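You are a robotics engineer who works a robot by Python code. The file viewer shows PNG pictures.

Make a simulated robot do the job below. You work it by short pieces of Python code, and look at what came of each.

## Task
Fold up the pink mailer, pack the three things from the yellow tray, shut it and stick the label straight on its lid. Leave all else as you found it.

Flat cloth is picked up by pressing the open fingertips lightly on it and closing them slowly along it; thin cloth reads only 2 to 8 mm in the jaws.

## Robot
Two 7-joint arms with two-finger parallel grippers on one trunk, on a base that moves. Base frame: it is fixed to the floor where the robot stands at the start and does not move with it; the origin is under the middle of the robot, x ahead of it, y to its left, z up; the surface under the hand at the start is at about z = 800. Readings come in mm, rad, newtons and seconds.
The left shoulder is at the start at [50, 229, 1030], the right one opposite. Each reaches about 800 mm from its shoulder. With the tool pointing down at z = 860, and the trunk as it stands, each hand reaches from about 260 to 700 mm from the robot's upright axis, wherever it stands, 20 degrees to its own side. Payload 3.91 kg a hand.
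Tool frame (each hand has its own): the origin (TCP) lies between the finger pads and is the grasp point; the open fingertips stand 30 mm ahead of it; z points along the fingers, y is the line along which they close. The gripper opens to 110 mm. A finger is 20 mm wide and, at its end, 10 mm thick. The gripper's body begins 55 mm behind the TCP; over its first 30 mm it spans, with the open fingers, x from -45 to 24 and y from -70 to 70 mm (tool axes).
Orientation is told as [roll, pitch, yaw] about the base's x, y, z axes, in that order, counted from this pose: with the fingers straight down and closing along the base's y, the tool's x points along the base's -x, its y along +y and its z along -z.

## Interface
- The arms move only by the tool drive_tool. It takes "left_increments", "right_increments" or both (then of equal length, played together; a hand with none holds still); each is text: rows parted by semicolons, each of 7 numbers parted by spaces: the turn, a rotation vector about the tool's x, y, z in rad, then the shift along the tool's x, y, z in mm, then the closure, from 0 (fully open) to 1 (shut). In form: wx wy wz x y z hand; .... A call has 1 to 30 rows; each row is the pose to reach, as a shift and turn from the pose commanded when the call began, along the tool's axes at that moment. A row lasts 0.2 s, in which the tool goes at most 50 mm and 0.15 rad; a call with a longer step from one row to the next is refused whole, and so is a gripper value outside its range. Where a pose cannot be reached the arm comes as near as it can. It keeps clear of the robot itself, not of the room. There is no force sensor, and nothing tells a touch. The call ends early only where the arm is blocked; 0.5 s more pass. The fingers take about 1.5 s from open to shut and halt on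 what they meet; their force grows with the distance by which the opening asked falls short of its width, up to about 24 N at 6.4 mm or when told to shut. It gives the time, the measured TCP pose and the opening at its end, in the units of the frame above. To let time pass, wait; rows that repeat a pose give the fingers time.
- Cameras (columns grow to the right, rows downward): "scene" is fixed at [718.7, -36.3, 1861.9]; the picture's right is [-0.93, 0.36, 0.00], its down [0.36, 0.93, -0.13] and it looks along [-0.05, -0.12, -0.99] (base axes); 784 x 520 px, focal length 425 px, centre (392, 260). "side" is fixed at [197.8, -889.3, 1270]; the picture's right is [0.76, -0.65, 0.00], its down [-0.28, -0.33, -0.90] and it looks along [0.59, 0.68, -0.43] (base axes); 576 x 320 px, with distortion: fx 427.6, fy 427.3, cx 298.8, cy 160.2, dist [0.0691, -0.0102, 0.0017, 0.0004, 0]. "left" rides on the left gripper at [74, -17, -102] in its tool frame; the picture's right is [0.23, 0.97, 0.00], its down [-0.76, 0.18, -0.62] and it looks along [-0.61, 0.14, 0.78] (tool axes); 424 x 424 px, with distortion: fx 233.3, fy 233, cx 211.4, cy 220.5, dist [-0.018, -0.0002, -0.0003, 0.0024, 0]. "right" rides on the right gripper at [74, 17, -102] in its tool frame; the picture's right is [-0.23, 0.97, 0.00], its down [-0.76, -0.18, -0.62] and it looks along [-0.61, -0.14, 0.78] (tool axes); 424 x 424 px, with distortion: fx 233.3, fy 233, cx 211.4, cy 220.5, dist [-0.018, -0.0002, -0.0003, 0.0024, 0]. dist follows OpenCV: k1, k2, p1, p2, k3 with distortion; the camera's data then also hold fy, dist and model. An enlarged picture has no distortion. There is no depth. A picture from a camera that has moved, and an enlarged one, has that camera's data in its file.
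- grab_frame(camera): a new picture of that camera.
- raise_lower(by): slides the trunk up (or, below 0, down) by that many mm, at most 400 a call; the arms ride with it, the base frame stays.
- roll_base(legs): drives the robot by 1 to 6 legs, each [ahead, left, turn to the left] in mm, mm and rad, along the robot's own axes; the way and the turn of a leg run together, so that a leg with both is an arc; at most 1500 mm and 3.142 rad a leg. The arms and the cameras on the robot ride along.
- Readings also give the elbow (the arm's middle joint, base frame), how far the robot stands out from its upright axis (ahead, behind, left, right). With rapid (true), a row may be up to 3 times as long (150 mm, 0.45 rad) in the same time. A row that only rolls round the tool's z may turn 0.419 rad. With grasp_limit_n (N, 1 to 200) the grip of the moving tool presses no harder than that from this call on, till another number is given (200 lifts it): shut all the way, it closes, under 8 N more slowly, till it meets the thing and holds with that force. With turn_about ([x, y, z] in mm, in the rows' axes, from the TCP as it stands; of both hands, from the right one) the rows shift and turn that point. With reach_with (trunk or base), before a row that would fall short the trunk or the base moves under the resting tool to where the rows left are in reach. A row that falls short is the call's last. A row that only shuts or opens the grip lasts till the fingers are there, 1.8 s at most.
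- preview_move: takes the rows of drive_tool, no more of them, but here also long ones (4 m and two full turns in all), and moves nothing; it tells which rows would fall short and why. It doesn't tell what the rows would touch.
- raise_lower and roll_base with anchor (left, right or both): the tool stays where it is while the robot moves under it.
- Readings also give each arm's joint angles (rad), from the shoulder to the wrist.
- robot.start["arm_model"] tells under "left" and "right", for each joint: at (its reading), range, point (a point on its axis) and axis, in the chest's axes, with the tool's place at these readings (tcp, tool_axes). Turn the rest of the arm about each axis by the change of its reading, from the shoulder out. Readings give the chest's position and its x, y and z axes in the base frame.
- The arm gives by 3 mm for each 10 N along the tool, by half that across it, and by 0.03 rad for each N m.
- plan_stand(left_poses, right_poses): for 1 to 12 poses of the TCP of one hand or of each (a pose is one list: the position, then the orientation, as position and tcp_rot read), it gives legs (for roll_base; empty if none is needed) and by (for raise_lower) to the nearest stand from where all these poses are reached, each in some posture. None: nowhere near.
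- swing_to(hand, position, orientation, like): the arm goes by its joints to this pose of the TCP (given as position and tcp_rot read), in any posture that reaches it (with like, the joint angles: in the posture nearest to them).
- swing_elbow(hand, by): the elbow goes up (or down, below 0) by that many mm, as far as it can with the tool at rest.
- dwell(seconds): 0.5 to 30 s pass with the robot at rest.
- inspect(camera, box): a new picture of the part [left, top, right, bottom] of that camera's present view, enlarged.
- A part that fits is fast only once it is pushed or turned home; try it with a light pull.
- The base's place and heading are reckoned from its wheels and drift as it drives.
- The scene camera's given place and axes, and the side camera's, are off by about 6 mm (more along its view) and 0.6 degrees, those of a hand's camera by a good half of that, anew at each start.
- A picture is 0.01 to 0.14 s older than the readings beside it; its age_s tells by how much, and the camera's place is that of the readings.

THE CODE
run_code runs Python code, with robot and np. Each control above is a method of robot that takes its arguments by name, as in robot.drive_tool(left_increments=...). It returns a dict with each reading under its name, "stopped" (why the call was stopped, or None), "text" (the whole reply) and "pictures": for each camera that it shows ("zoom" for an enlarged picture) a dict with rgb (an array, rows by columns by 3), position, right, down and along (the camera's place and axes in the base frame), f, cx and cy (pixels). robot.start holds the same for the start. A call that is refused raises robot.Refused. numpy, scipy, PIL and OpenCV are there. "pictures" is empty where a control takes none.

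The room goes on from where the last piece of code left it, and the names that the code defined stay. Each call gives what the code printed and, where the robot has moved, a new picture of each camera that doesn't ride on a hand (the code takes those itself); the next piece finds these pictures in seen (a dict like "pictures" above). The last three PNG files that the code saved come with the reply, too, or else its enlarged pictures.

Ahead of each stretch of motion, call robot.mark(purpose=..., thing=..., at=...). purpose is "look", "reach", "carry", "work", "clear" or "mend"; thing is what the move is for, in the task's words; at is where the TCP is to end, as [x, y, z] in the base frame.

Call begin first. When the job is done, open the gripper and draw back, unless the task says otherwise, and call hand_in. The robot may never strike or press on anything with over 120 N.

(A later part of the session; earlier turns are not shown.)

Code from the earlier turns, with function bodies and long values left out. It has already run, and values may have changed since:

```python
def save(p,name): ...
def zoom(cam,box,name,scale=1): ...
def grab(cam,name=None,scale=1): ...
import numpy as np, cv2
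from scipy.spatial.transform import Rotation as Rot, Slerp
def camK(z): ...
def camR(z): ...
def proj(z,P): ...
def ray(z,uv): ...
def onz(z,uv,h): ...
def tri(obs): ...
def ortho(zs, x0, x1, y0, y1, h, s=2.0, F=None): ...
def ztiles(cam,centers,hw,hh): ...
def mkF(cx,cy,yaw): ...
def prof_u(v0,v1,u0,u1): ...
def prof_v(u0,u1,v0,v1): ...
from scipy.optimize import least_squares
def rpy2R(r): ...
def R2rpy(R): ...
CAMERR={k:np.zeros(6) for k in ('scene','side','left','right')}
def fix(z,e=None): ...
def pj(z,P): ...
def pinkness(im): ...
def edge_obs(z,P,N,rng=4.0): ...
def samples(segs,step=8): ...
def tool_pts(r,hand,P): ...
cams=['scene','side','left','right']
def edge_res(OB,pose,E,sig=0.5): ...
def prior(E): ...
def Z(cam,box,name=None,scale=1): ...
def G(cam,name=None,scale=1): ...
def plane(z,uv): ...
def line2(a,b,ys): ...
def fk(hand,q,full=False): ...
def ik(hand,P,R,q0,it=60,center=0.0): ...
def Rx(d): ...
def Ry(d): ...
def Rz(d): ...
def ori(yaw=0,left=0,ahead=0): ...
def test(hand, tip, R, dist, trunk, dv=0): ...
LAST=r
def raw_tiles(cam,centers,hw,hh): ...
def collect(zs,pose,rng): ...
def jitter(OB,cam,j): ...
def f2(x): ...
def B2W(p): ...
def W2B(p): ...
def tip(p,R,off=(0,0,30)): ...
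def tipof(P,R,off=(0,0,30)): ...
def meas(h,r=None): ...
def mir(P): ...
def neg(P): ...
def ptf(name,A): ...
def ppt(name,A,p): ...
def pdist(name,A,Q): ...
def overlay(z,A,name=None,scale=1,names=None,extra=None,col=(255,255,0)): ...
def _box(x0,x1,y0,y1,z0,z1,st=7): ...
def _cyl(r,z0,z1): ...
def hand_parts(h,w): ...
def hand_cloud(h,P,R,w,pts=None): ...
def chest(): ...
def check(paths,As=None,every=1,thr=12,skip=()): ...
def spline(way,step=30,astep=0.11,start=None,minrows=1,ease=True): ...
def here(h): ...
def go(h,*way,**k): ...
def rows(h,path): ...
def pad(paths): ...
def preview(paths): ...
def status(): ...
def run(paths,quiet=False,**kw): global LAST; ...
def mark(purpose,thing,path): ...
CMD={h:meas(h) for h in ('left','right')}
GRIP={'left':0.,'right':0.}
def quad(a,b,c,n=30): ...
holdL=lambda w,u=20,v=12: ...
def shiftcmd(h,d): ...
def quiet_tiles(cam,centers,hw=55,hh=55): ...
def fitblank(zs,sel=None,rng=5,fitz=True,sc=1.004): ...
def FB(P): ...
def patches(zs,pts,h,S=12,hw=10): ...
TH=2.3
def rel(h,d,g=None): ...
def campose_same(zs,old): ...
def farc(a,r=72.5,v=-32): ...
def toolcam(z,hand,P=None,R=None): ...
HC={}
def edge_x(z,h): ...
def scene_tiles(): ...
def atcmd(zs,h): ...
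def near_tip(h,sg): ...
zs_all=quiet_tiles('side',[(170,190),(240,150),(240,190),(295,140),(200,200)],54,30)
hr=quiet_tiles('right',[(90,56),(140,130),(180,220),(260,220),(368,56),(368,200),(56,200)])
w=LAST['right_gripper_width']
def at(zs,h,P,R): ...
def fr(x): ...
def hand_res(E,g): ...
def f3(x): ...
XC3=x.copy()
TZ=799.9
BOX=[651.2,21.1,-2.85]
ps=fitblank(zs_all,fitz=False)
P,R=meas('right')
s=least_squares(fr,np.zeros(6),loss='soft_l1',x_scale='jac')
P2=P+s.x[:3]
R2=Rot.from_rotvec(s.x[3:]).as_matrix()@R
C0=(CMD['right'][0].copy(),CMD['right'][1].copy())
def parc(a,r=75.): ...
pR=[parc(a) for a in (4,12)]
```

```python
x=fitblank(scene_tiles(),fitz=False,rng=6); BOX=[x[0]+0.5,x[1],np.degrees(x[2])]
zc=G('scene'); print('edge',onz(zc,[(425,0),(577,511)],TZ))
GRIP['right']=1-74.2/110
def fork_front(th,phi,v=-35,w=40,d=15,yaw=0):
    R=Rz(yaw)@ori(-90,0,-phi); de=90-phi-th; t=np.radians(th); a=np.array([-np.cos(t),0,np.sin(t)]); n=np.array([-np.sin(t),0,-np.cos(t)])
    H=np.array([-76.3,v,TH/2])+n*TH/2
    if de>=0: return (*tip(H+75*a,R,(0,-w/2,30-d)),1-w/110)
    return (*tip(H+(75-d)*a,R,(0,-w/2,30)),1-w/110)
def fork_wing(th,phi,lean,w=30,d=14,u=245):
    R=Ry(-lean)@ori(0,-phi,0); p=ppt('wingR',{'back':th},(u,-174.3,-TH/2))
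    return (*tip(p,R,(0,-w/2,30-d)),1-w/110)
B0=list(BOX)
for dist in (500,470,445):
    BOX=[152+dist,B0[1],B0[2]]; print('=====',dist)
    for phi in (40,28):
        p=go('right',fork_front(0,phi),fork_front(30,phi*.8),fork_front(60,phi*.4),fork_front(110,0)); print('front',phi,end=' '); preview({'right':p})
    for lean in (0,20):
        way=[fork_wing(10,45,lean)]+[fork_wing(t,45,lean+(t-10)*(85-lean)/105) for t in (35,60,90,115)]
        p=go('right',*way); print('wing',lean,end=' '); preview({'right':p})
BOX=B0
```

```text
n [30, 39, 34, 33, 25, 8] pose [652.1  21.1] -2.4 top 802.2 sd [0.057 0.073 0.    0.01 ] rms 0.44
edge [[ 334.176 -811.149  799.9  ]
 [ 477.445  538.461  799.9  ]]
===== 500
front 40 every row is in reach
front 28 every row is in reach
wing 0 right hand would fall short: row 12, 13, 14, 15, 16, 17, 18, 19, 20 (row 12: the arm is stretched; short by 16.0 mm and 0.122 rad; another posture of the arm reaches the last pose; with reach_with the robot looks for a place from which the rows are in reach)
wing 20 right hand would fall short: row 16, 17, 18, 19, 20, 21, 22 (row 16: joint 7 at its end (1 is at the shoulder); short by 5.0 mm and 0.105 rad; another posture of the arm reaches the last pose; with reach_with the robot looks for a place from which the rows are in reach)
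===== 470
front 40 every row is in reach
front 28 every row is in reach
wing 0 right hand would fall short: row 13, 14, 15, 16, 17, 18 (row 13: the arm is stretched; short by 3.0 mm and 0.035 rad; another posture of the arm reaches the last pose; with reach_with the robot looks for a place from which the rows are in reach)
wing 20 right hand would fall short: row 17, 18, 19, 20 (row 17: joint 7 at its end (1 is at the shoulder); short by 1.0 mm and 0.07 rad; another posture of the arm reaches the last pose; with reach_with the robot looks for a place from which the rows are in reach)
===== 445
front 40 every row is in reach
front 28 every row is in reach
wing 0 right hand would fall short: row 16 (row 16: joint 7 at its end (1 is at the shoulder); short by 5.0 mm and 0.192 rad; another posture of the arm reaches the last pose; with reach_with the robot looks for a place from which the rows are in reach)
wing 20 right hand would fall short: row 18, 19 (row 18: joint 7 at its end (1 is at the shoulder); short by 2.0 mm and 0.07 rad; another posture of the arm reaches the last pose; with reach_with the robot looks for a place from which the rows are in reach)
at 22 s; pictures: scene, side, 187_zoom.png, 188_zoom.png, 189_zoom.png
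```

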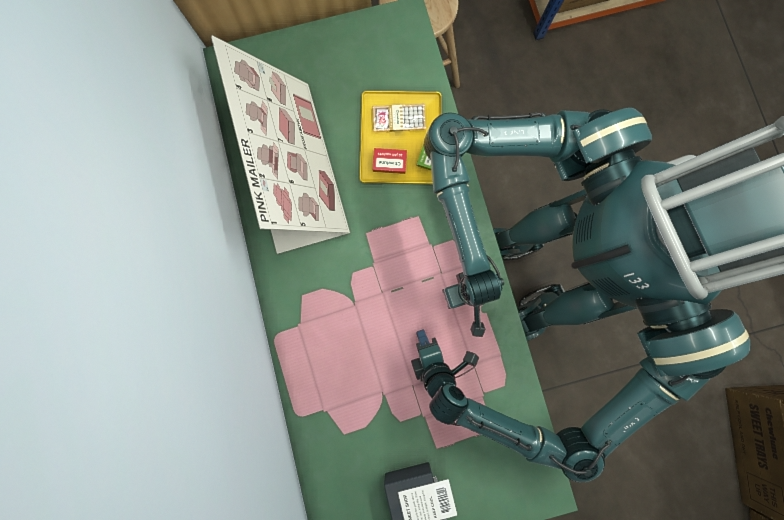

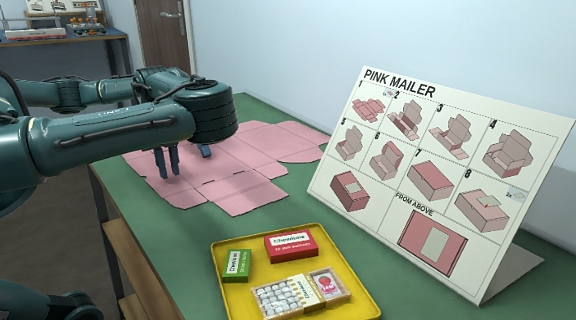

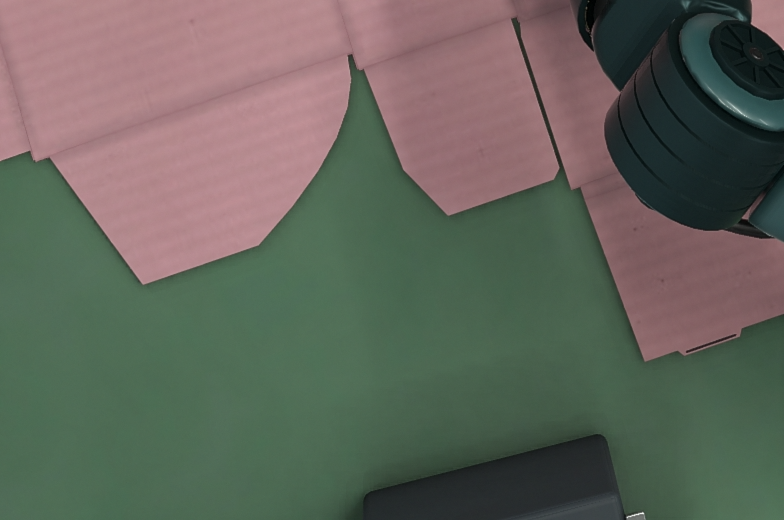

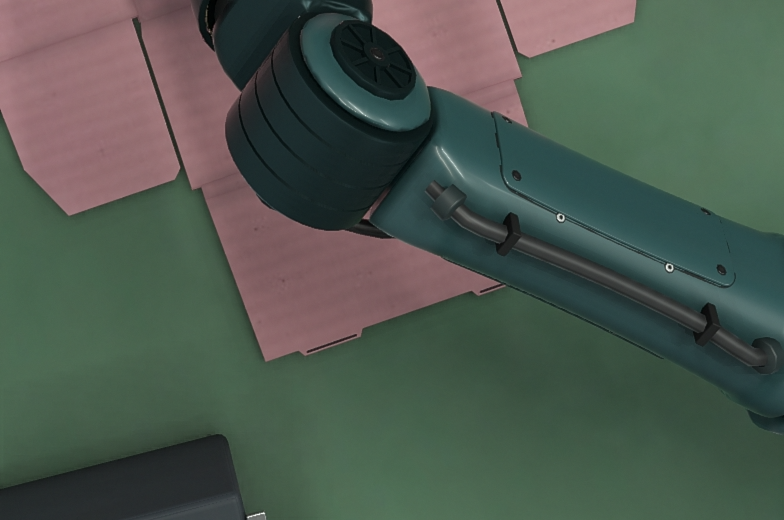

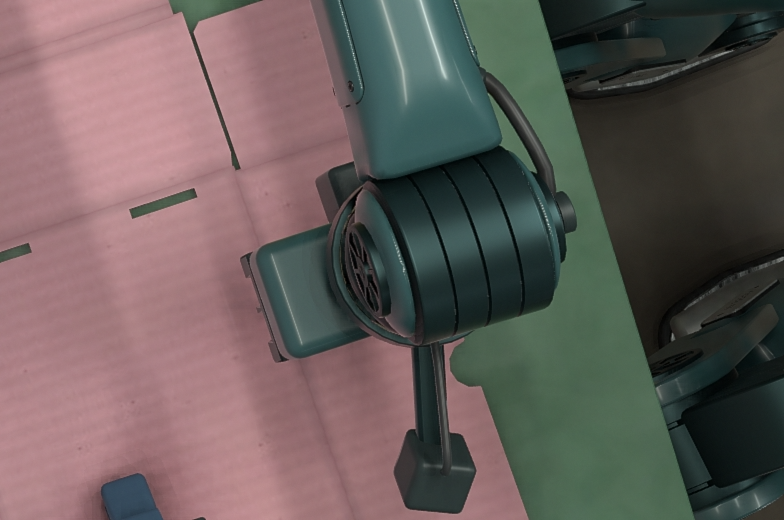

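```python
def after_base(r,old):
    global LAST
    LAST=r
    for h in ('left','right'):
        d=np.mean([meas(k,r)[0]-meas(k,old)[0] for k in ('left','right')],0); d[2]=0
        CMD[h]=(CMD[h][0]+d,CMD[h][1])
    print(r['robot x, y, heading'],r['chest position'],r['stopped']); status()
old=LAST
robot.mark(purpose='carry',thing='pink mailer',at=(CMD['left'][0]-[130,0,0]).round(1).tolist())
r=robot.roll_base(legs=[[-130,0,0]]); after_base(r,old)
print(r['text'])
```

```text
[23.4, 0.5, 0.001] [23.6, -0.3, 1028.0] None
left tip [-111.1   -2.     7.8] meas-cmd [0.3 0.  5.4] [-0.008 -0.001 -0.   ] w 0.0 q [1.16, 0.52, -1.11, 1.45, 1.7, -1.27, 0.73]
right tip [-233.7  -58.9   16.4] meas-cmd [ 0.5  1.4 -0.7] [-0.004 -0.003  0.002] w 0.0 q [1.68, 0.38, -1.66, 1.88, -1.52, 1.49, -0.02]
clock: 23.1
left_position: [542.5, 43.2, 830.5]
left_tcp_rot: [-0.706, -0.001, -0.051]
left_gripper_width: 0.0
left_joint angles: [1.162, 0.525, -1.112, 1.452, 1.702, -1.269, 0.728]
left_elbow: [331.9, 367.5, 924.4]
right_position: [415.6, -27.8, 846.3]
right_tcp_rot: [0.035, -0.004, -1.619]
right_gripper_width: 0.0
right_joint angles: [1.679, 0.375, -1.663, 1.878, -1.52, 1.492, -0.024]
right_elbow: [366.4, -323.5, 1056.6]
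trunk travel left (down, up): [-248.0, 255.0]
robot x, y, heading: [23.4, 0.5, 0.001]
stands out: [574.0, 295.0, 442.0, 379.0]
chest position: [23.6, -0.3, 1028.0]
chest axes: [[1.0, -0.0003, 0.0014], [0.0003, 1.0, 0.0], [-0.0014, 0.0, 1.0]]
at 23 s; pictures: scene, side
```

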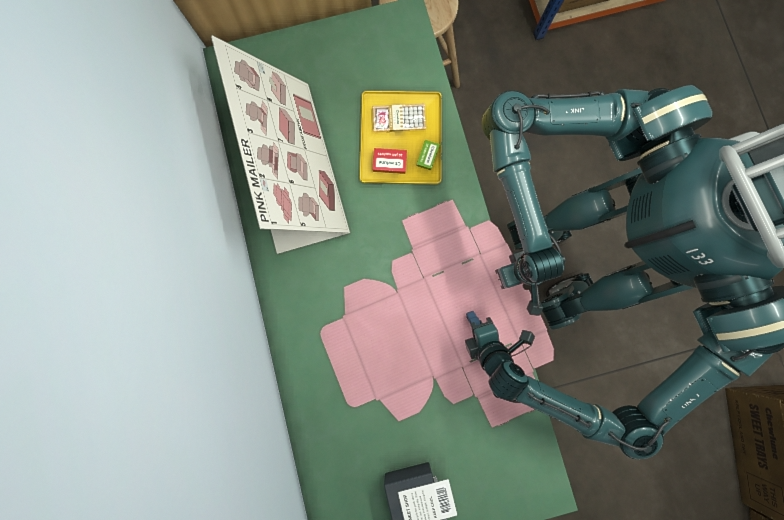

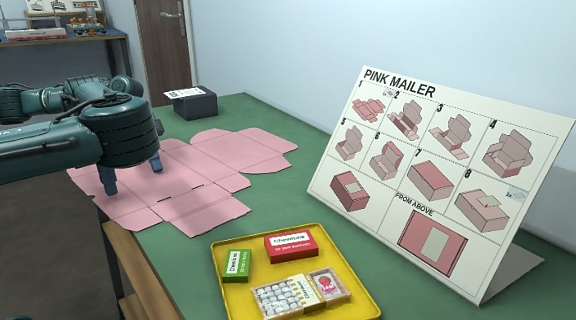

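```python
BOX=[BOX[0]-129.3,BOX[1],BOX[2]]
def blank_tiles(cam,pts,hw,hh):
    z=G(cam); H,W=z['rgb'].shape[:2]; cs=[]
    for uv in pj(z,B2W(np.array(pts,float))):
        if 0<uv[0]<W and 0<uv[1]<H: cs.append((float(np.clip(uv[0],hw,W-hw)),float(np.clip(uv[1],hh,H-hh))))
    return quiet_tiles(cam,cs,hw,hh)
st=blank_tiles('scene',[(280,-100,2),(280,100,2),(60,-220,2),(60,220,2),(-100,-150,2),(-100,150,2)],72,48)
notfront=lambda j,p:p[0]>-76
xs=fitblank(st,notfront,fitz=False,rng=7); BOX=[xs[0],xs[1],np.degrees(xs[2])]
sdt=blank_tiles('side',[(280,-100,2),(280,100,2),(0,-230,2),(-110,-150,2),(110,-170,2)],54,30); fitblank(sdt,notfront,fitz=False,rng=7)
lt=blank_tiles('left',[(0,-274,2),(110,-189,2),(-60,-274,2)],55,55); fitblank(lt,notfront,fitz=False,rng=7)
rt=blank_tiles('right',[(-150,0,2),(-150,-100,2),(-150,40,2),(-110,-189,2)],55,55); fitblank(rt,fitz=False,rng=7)
overlay(Z('side',[60,140,204,220]),{},'a.png',2)
overlay(G('right'),{},'b.png',2); overlay(G('left'),{},'c.png',2)
```

```text
n [1, 9, 5, 12, 2, 2] pose [532.1  17.2] 1.98 top 802.2 sd [0.295 0.175 0.002 0.01 ] rms 5.2
n [48, 36, 26, 8, 25] pose [532.7  17.2] 2.19 top 802.2 sd [0.123 0.215 0.001 0.01 ] rms 0.32
n [0, 9, 0] pose [535.   10.6] 1.81 top 802.2 sd [ 1.415 18.874  0.006  0.01 ] rms 0.23
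Traceback (most recent call last):
  File "code38", line 13, in <module>
    rt=blank_tiles('right',[(-150,0,2),(-150,-100,2),(-150,40,2),(-110,-189,2)],55,55); fitblank(rt,fitz=False,rng=7)
                                                                                        ~~~~~~~~^^^^^^^^^^^^^^^^^^^^^
  File "code24", line 8, in fitblank
    s=least_squares(lambda x:np.r_[edge_res(OB,np.r_[x,sc],CAMERR),(x-p0[:4])/[20,20,.1,10 if fitz else .01]],p0[:4],loss='soft_l1',x_scale='jac')
  File "code24", line 8, in <lambda>
    s=least_squares(lambda x:np.r_[edge_res(OB,np.r_[x,sc],CAMERR),(x-p0[:4])/[20,20,.1,10 if fitz else .01]],p0[:4],loss='soft_l1',x_scale='jac')
                                   ~~~~~~~~^^^^^^^^^^^^^^^^^^^^^^^
  File "code14", line 11, in edge_res
    return np.concatenate(res)
           ~~~~~~~~~~~~~~^^^^^
ValueError: need at least one array to concatenate
at 23 s; pictures: 225_zoom.png, 226_zoom.png, 227_zoom.png
```

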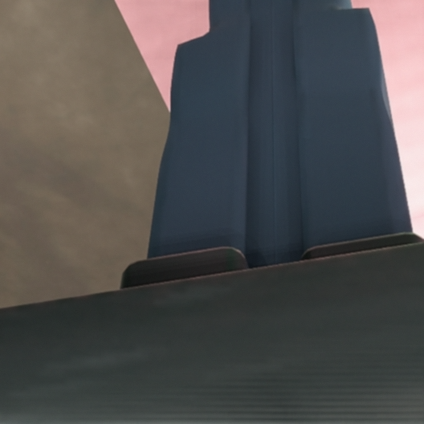

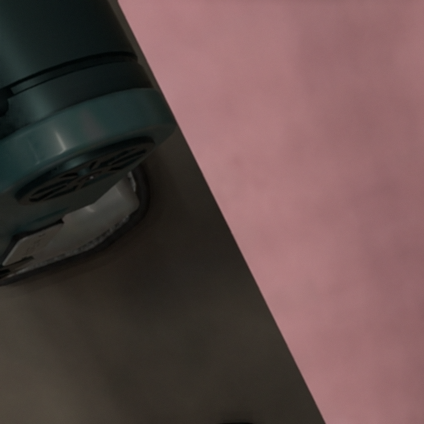

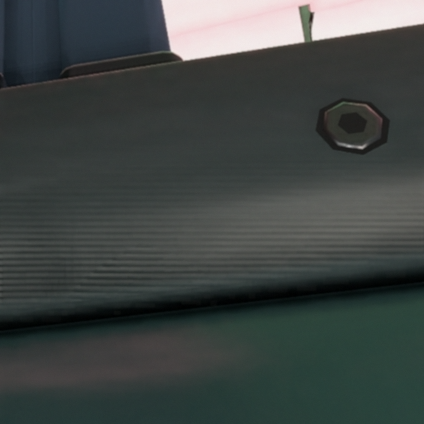

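```python
BOX=[532.5,17.2,2.15]
xs=fitblank(st,notfront,fitz=False,rng=4); BOX=[xs[0],xs[1],np.degrees(xs[2])]
overlay(Z('side',[60,140,204,220]),{},'a.png',2)
overlay(G('right'),{},'b.png',2); overlay(G('left'),{},'c.png',2)
status()
```

```text
n [27, 40, 30, 25, 12, 4] pose [532.7  17.1] 2.16 top 802.2 sd [0.064 0.09  0.    0.01 ] rms 0.44
left tip [9.1 6.3 7.8] meas-cmd [0.3 0.  5.4] [-0.008 -0.001 -0.   ] w 0.0 q [1.16, 0.52, -1.11, 1.45, 1.7, -1.27, 0.73]
right tip [-117.6  -40.7   16.4] meas-cmd [ 0.6  1.3 -0.7] [-0.004 -0.003  0.002] w 0.0 q [1.68, 0.38, -1.66, 1.88, -1.52, 1.49, -0.02]
at 23 s; pictures: a.png, b.png, c.png
```

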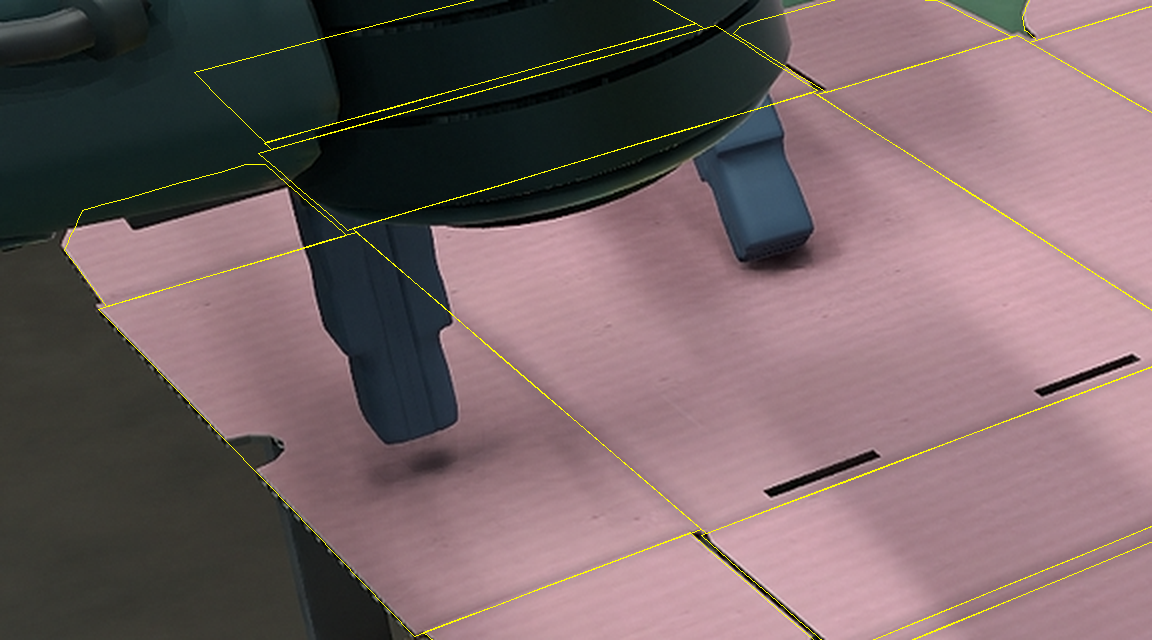

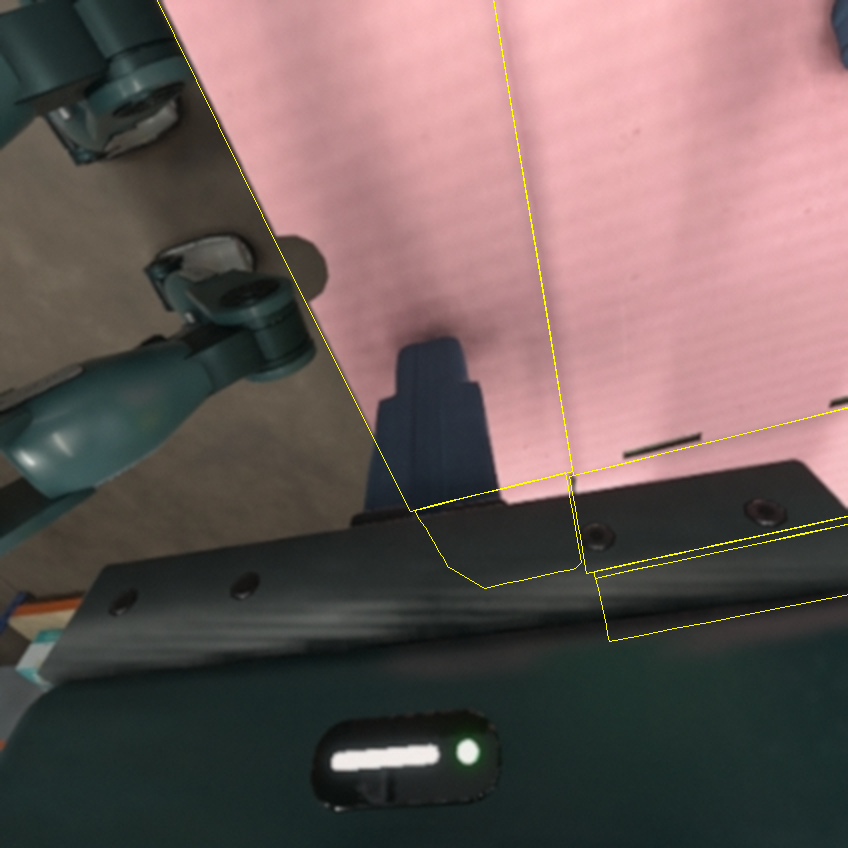

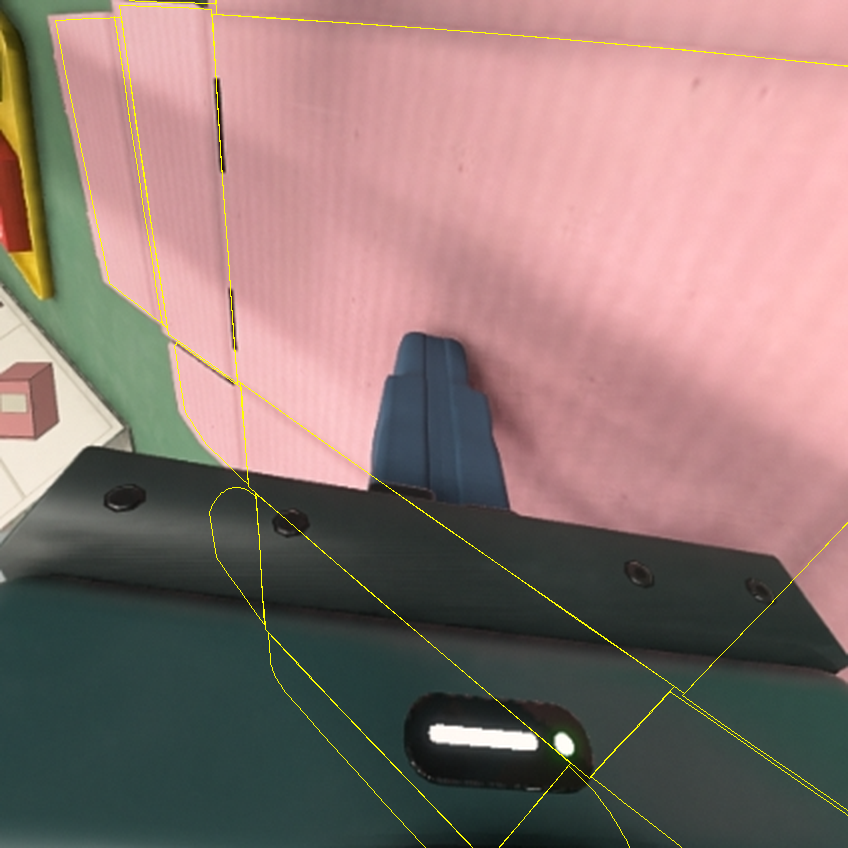

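```python
GRIP['right']=1.0
def offs(pose,d): return (pose[0]+Rz(BOX[2])@np.array(d,float),pose[1],pose[2])
f0=fork_front(0,35,v=-40)
pre=go('right',offs(fork_front(0,18,v=-40),(-14,0,29)),offs(f0,(-17,0,17)),offs(f0,(-12,0,4)),offs(f0,(-2,0,-2)),step=16)
phi=lambda t:35*max(0,1-t/75)
ths=[0,5,11,18,26,34,42,50]
lift=[fork_front(t,phi(t),v=-40) for t in ths]
pL=[rel('left',(0,0,-1.2))]
check({'right':pre+lift},[{}]*len(pre)+[{'front':t} for t in ths],thr=10,skip=('left fing',)); preview({'right':pre+lift})
mark('reach','pink mailer',pre); run({'right':pre,'left':pL})
G('right','a.png',2)
```

```text
reach {'right': (np.float64(0.18), 'j4', 5)}
close: {'right fing table': (8.7, 7), 'right fing front': (0.1, 8)}
every row is in reach
t 25.0 chest [23.9, -0.3, 1028.0]
left tip [10.   7.4  8.5] meas-cmd [1.1 1.3 7.2] [-0.013 -0.002  0.001] w 0.0 q [1.16, 0.53, -1.11, 1.45, 1.7, -1.27, 0.72]
right tip [-126.8  -39.4   -3.2] meas-cmd [ 1.6  0.8 -0.4] [-0.004  0.001 -0.002] w 40.4 q [1.71, 0.3, -1.88, 2.28, -2.21, 1.53, 0.46]
at 25 s; pictures: scene, side, a.png
```

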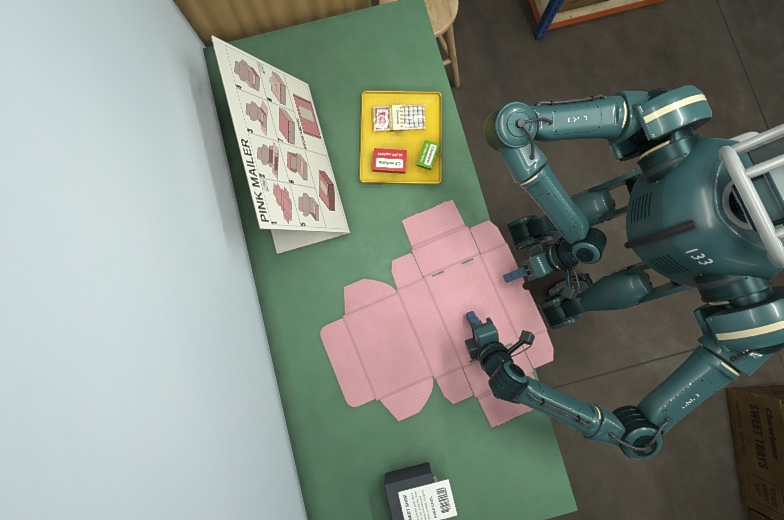

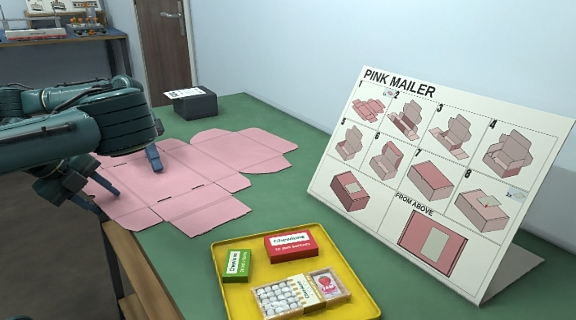

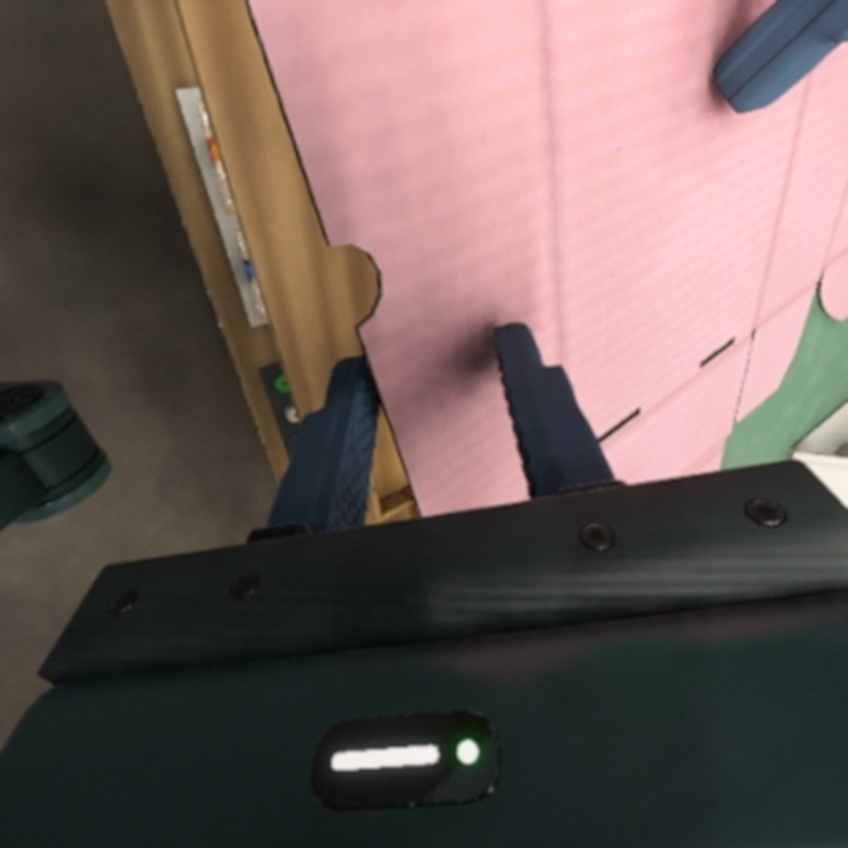

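```python
mark('work','pink mailer',lift); run({'right':lift},grasp_limit_n=200)
overlay(G('right'),{'front':50},'a.png',2,names=['floor','front','efR','efL'])
overlay(Z('side',[60,140,240,240]),{'front':50},'b.png',2)
```

```text
t 27.1 chest [23.9, -0.4, 1027.7]
left tip [12.6  6.8 10.2] meas-cmd [3.4 0.7 8.9] [-0.012 -0.011  0.008] w 0.0 q [1.16, 0.53, -1.11, 1.45, 1.7, -1.26, 0.72]
right tip [-103.8  -40.3   46.6] meas-cmd [-0.8 -0.3 -0.6] [-0.     0.009  0.   ] w 41.5 q [1.77, 0.38, -1.67, 1.95, -1.6, 1.47, -0.04]
at 27 s; pictures: scene, side, a.png, b.png
```

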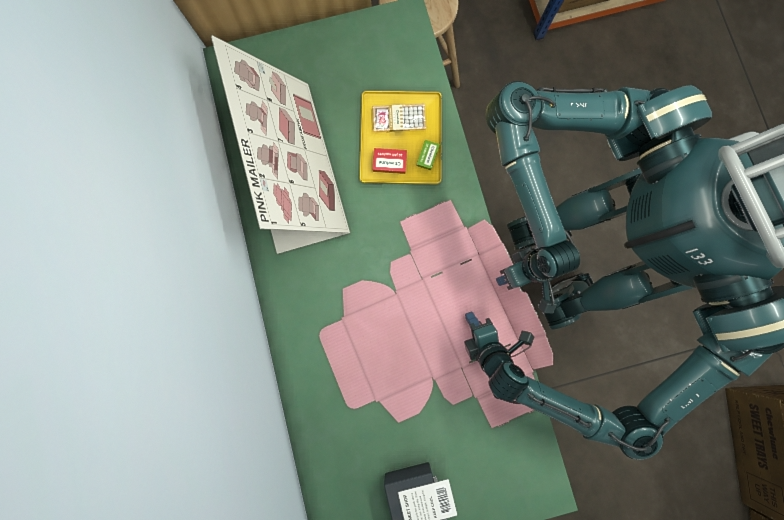

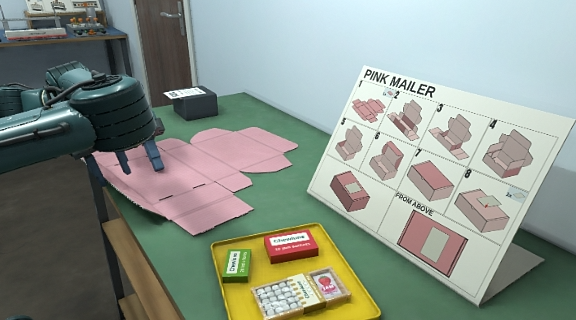

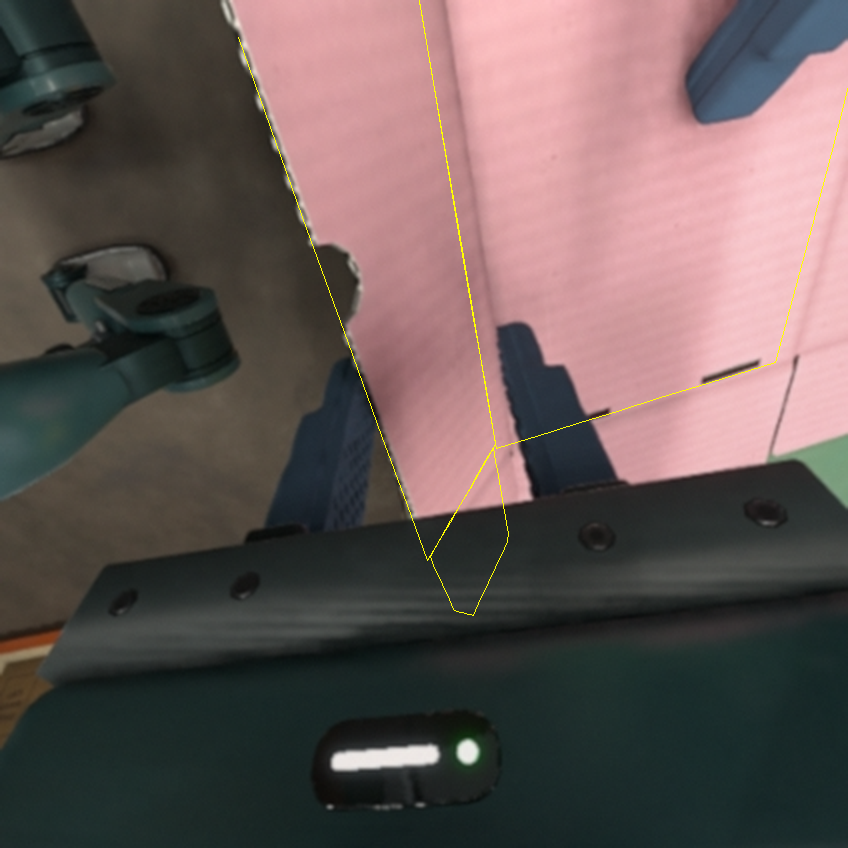

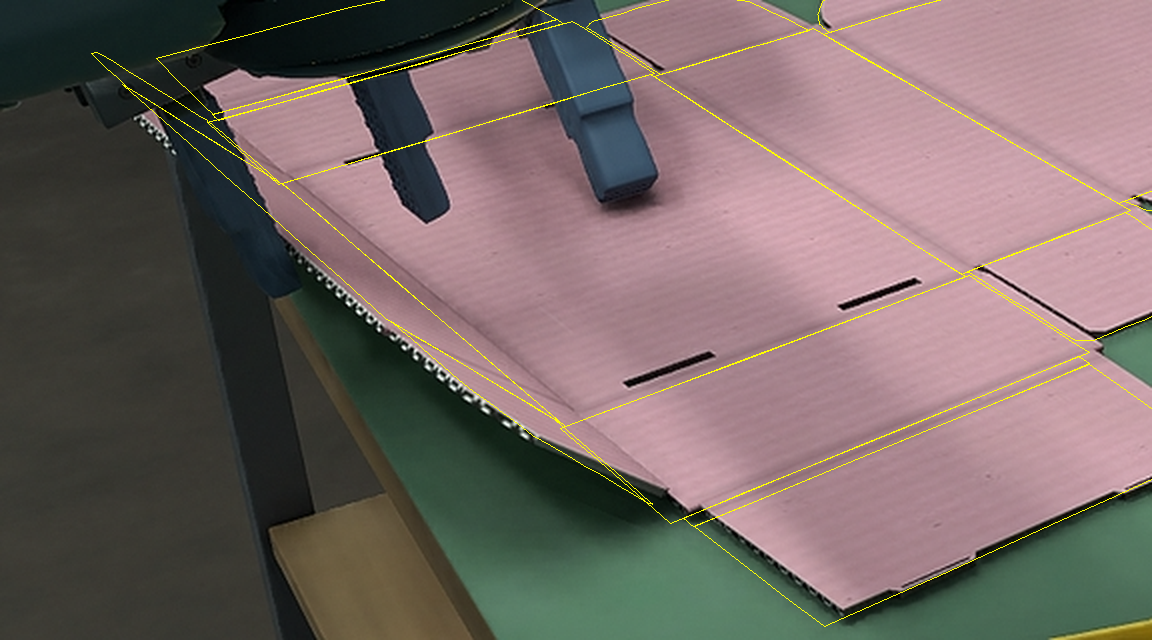

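```python
ths=[58,66,74,82,90,98,106,113,116]
p1=[offs(fork_front(t,phi(t),v=-38,d=15-3*min(1,(t-50)/40)),(2,0,0)) for t in ths]
check({'right':p1},[{'front':t} for t in ths],thr=15,skip=('left fing',))
mark('work','pink mailer',p1); run({'right':p1})
zr1=G('right'); overlay(zr1,{'front':113},'a.png',2,names=['floor','front','efR','efL'])
zs1=Z('side',[60,140,240,240]); overlay(zs1,{'front':113},'b.png',2)
```

```text
reach {'right': (np.float64(0.51), 'j6', 2)}
close: {'right fing front': (-1.1, 0)}
t 29.4 chest [23.9, -0.3, 1027.8]
left tip [10.8  8.4  8.7] meas-cmd [1.8 2.3 7.4] [-0.013 -0.007  0.005] w 0.0 q [1.16, 0.53, -1.11, 1.45, 1.7, -1.26, 0.73]
right tip [-27.  -36.3  58.5] meas-cmd [0.9 1.7 0.2] [-0.002  0.004  0.002] w 41.4 q [1.73, 0.26, -1.63, 1.44, -1.42, 1.58, -0.43]
at 29 s; pictures: scene, side, a.png, b.png
```

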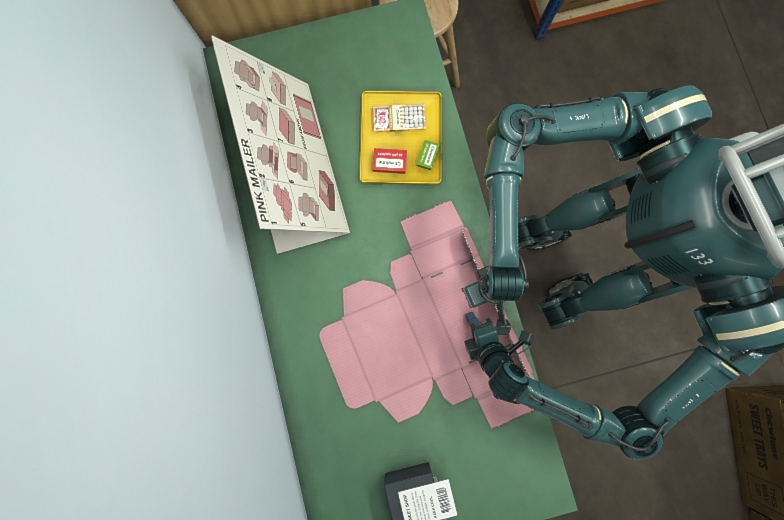

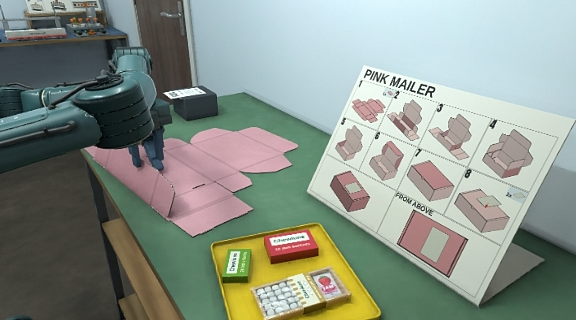

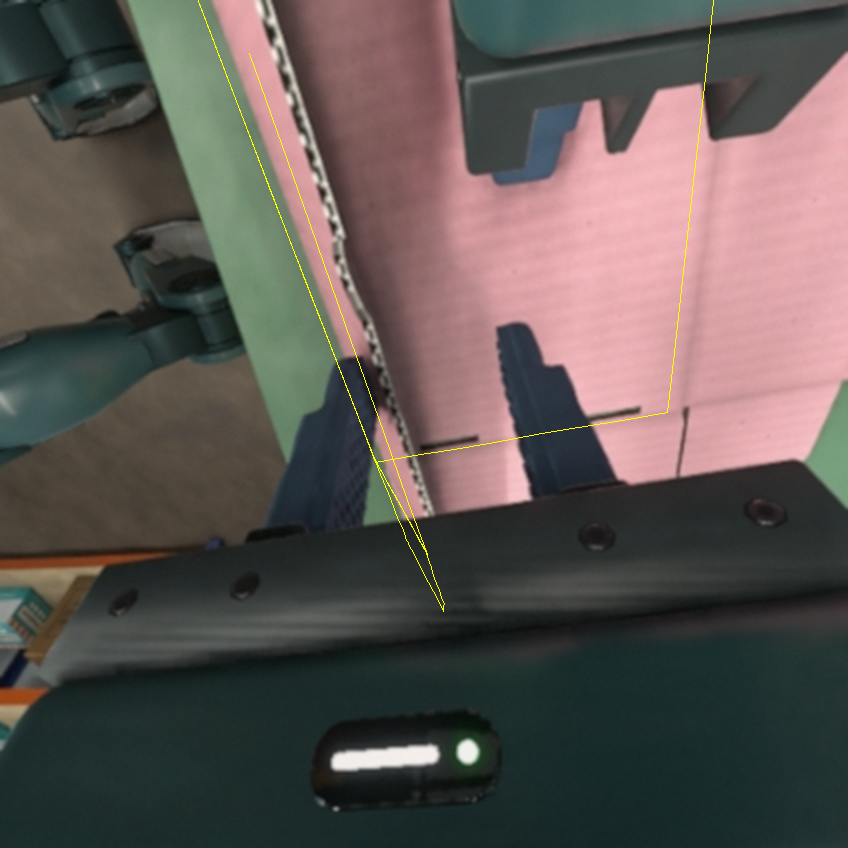

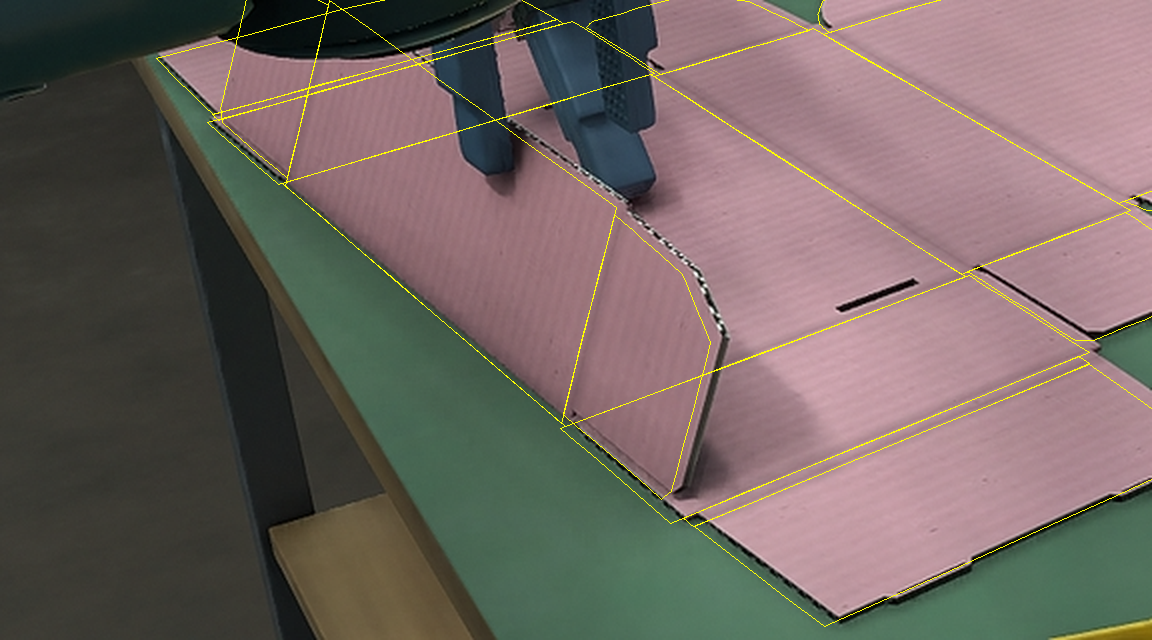

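```python
p2=[offs(fork_front(t,0,v=-38,d=12,w=w_),(2,0,0)) for t,w_ in ((108,44),(98,50),(90,56),(80,60),(72,60))]
mark('work','pink mailer',p2); run({'right':p2})
def refit_box(rng=5,cams_=('scene',),sel=None):
    global BOX
    zs=[]
    if 'scene' in cams_: zs+=blank_tiles('scene',[(280,-100,2),(280,100,2),(60,-220,2),(60,220,2)],72,48)
    if 'side' in cams_: zs+=blank_tiles('side',[(280,-100,2),(0,-230,2),(110,-170,2)],54,30)
    xs=fitblank(zs,sel or notfront,fitz=False,rng=rng); BOX=[xs[0],xs[1],np.degrees(xs[2])]
refit_box(7); refit_box(3)
zr2=G('right'); overlay(zr2,{'front':90},'a.png',2,names=['floor','front','efR','efL'])
zs2=Z('side',[60,140,240,240]); overlay(zs2,{'front':90},'b.png',2)
```

```text
t 31.3 chest [23.0, 0.1, 1029.5]
left tip [10.3  8.3  8.5] meas-cmd [1.3 2.2 7.3] [-0.011 -0.007  0.004] w 0.0 q [1.16, 0.53, -1.11, 1.45, 1.7, -1.26, 0.72]
right tip [-69.2 -36.8  59.9] meas-cmd [-0.5  1.3 -0.2] [-0.004  0.004  0.006] w 60.5 q [1.75, 0.31, -1.64, 1.63, -1.4, 1.56, -0.31]
n [29, 37, 24, 24] pose [535.6  18. ] 2.58 top 802.2 sd [0.068 0.105 0.    0.01 ] rms 1.21
n [29, 38, 33, 24] pose [535.6  17.9] 2.6 top 802.2 sd [0.066 0.099 0.    0.01 ] rms 0.42
at 31 s; pictures: scene, side, a.png, b.png
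```

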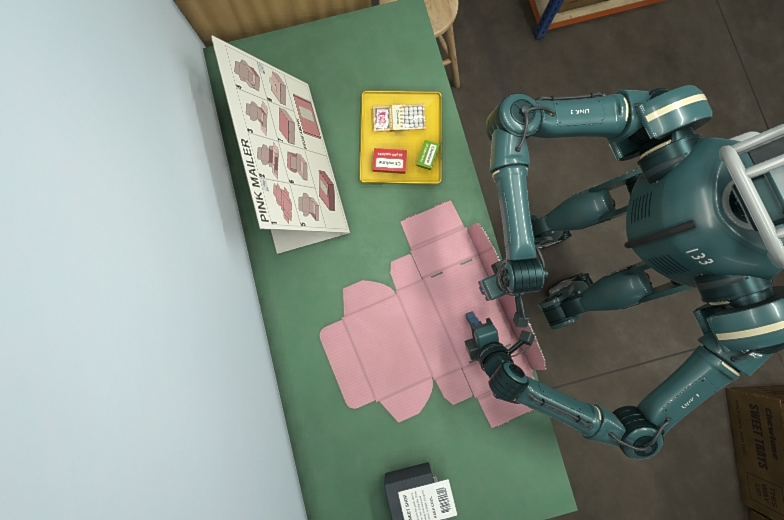

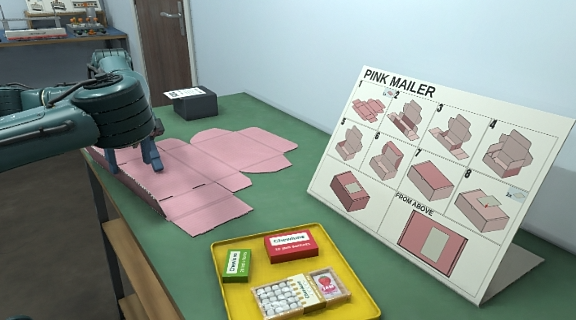

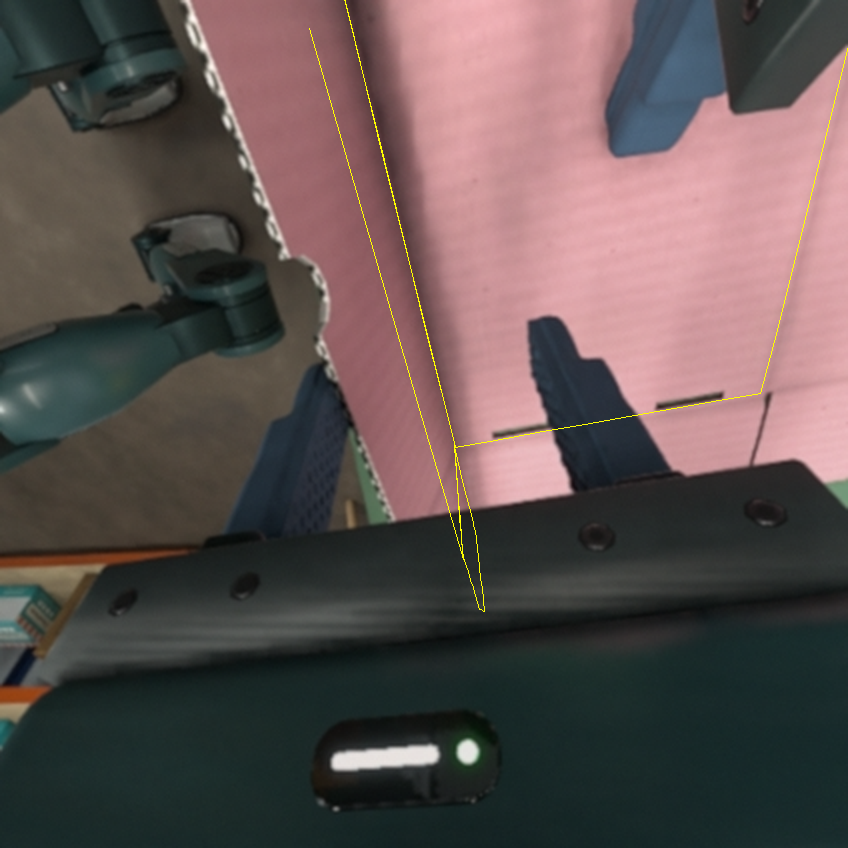

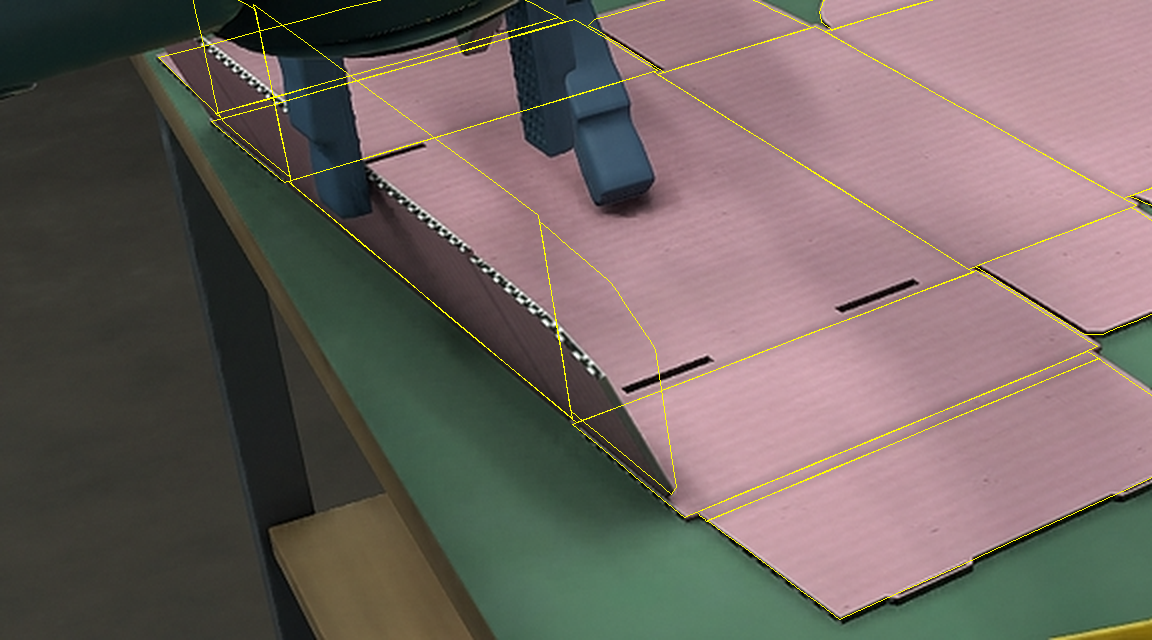

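```python
p3=[offs(fork_front(t,0,v=-38,d=14,w=60),(-1,0,0)) for t in (64,55)]
mark('work','pink mailer',p3); run({'right':p3})
def fitang(obs,A,free,pose=False):
    """obs: (picture, pixel, panel, flat point)"""
    global BOX
    B0=list(BOX); A=dict(A)
    def f(x):
        global BOX
        for n,v in zip(free,x): A[n]=v
        if pose: BOX=list(x[len(free):])
        return np.concatenate([pj(z,B2W(ppt(n,A,p)))[0]-np.array(uv) for z,uv,n,p in obs])
    s=least_squares(f,[A.get(n,0) for n in free]+(B0 if pose else [])); r=f(s.x); Bn=list(BOX); BOX=B0
    print({n:round(A[n],1) for n in free},np.round(Bn,1) if pose else '','res px',r.round(1)); return (A,Bn) if pose else A
zr2=G('right'); overlay(zr2,{'front':65},'a.png',2,names=['floor','front','efR','efL'])
zs2=Z('side',[100,170,200,226]); overlay(zs2,{'front':65},'b.png',2,names=['floor','front','efR'])
```

```text
t 32.1 chest [23.1, 0.1, 1029.5]
left tip [8.6 6.8 9.3] meas-cmd [2.6 1.3 8.1] [-0.011 -0.007  0.004] w 0.0 q [1.16, 0.53, -1.11, 1.45, 1.7, -1.26, 0.72]
right tip [-90.7 -36.6  46.6] meas-cmd [ 0.7  1.5 -1.3] [-0.004  0.002 -0.003] w 59.9 q [1.74, 0.34, -1.65, 1.72, -1.42, 1.53, -0.24]
at 32 s; pictures: scene, side, a.png, b.png
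```

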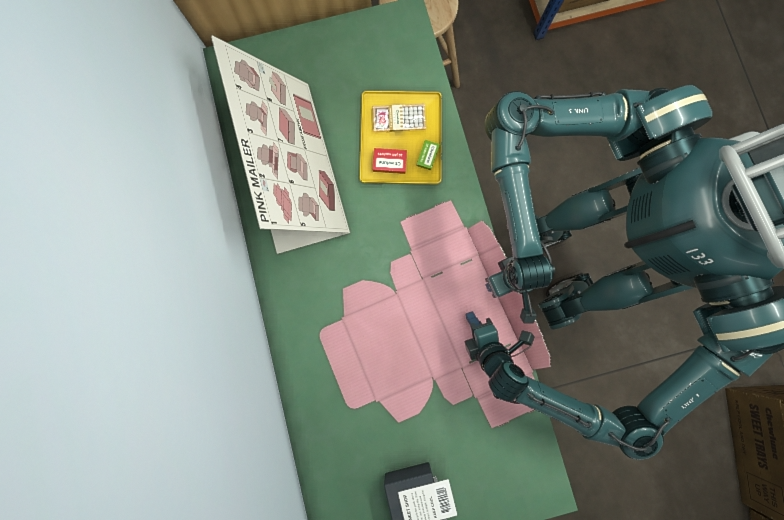

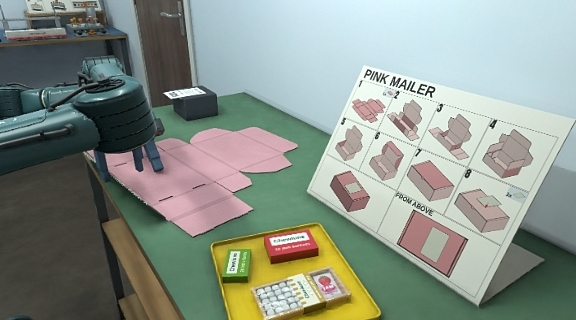

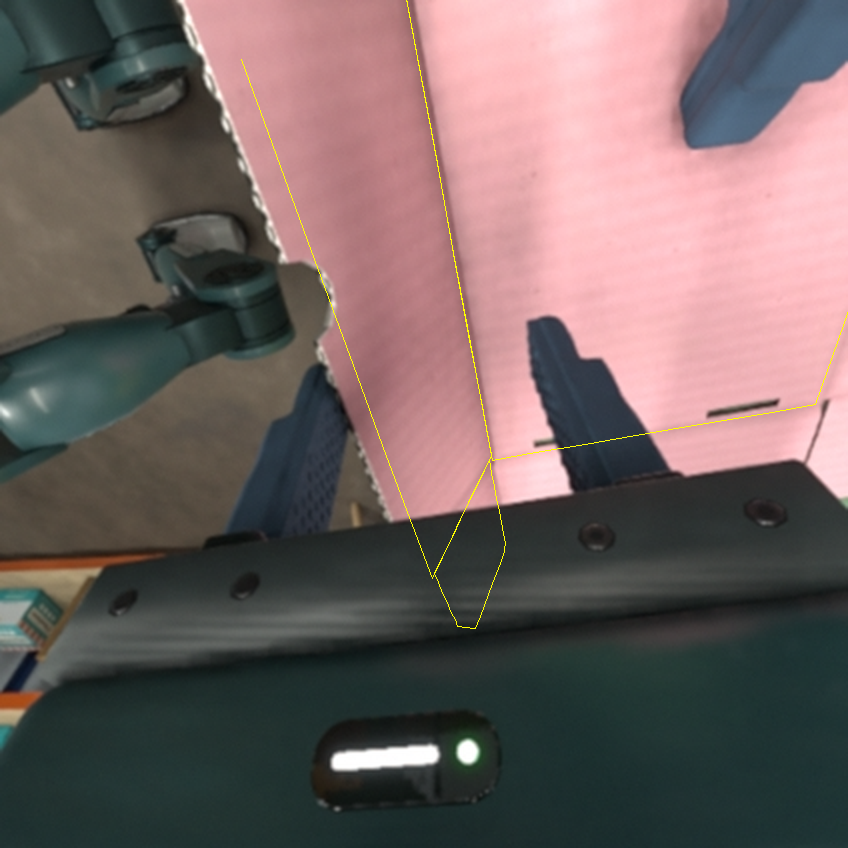

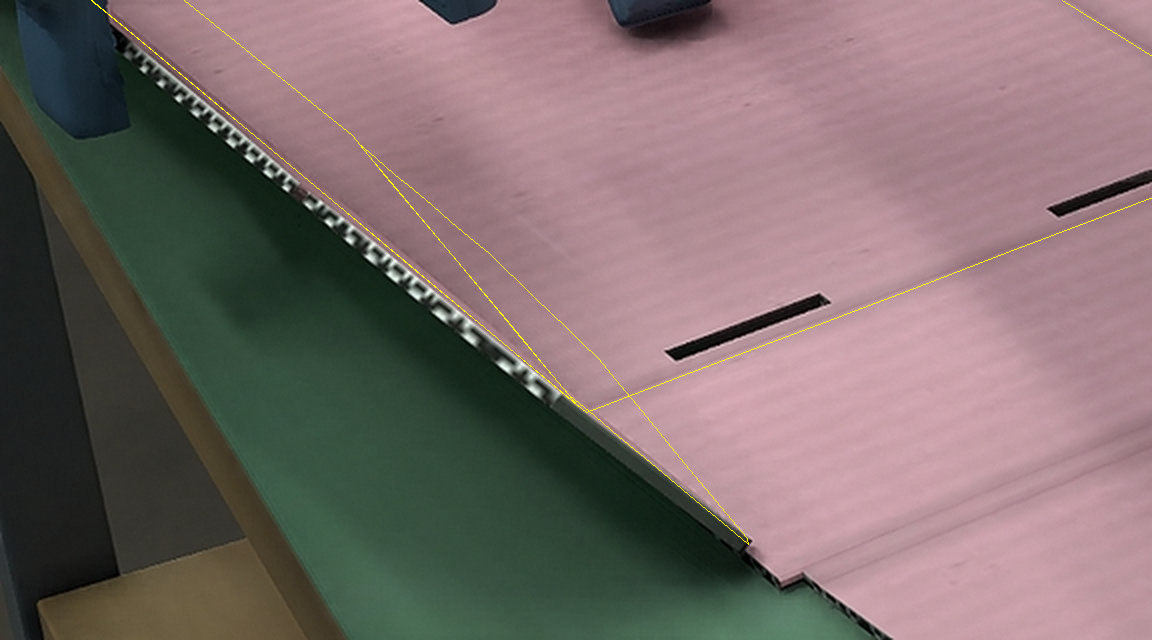

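```python
A=fitang([(zs2,(557/2,399/2),'efR',(-132.5,-188.8)),(zs2,(303/2,191/2),'front',(-150.7,-117))],{'front':55},['front'])
z=Z('right',[130,160,200,230],'a.png',2)
z=Z('side',[80,150,140,184],'b.png',2)
```

```text
{'front': np.float64(55.6)}  res px [-0.   0.1 -2.4 -2.4]
at 32 s; pictures: a.png, b.png
```

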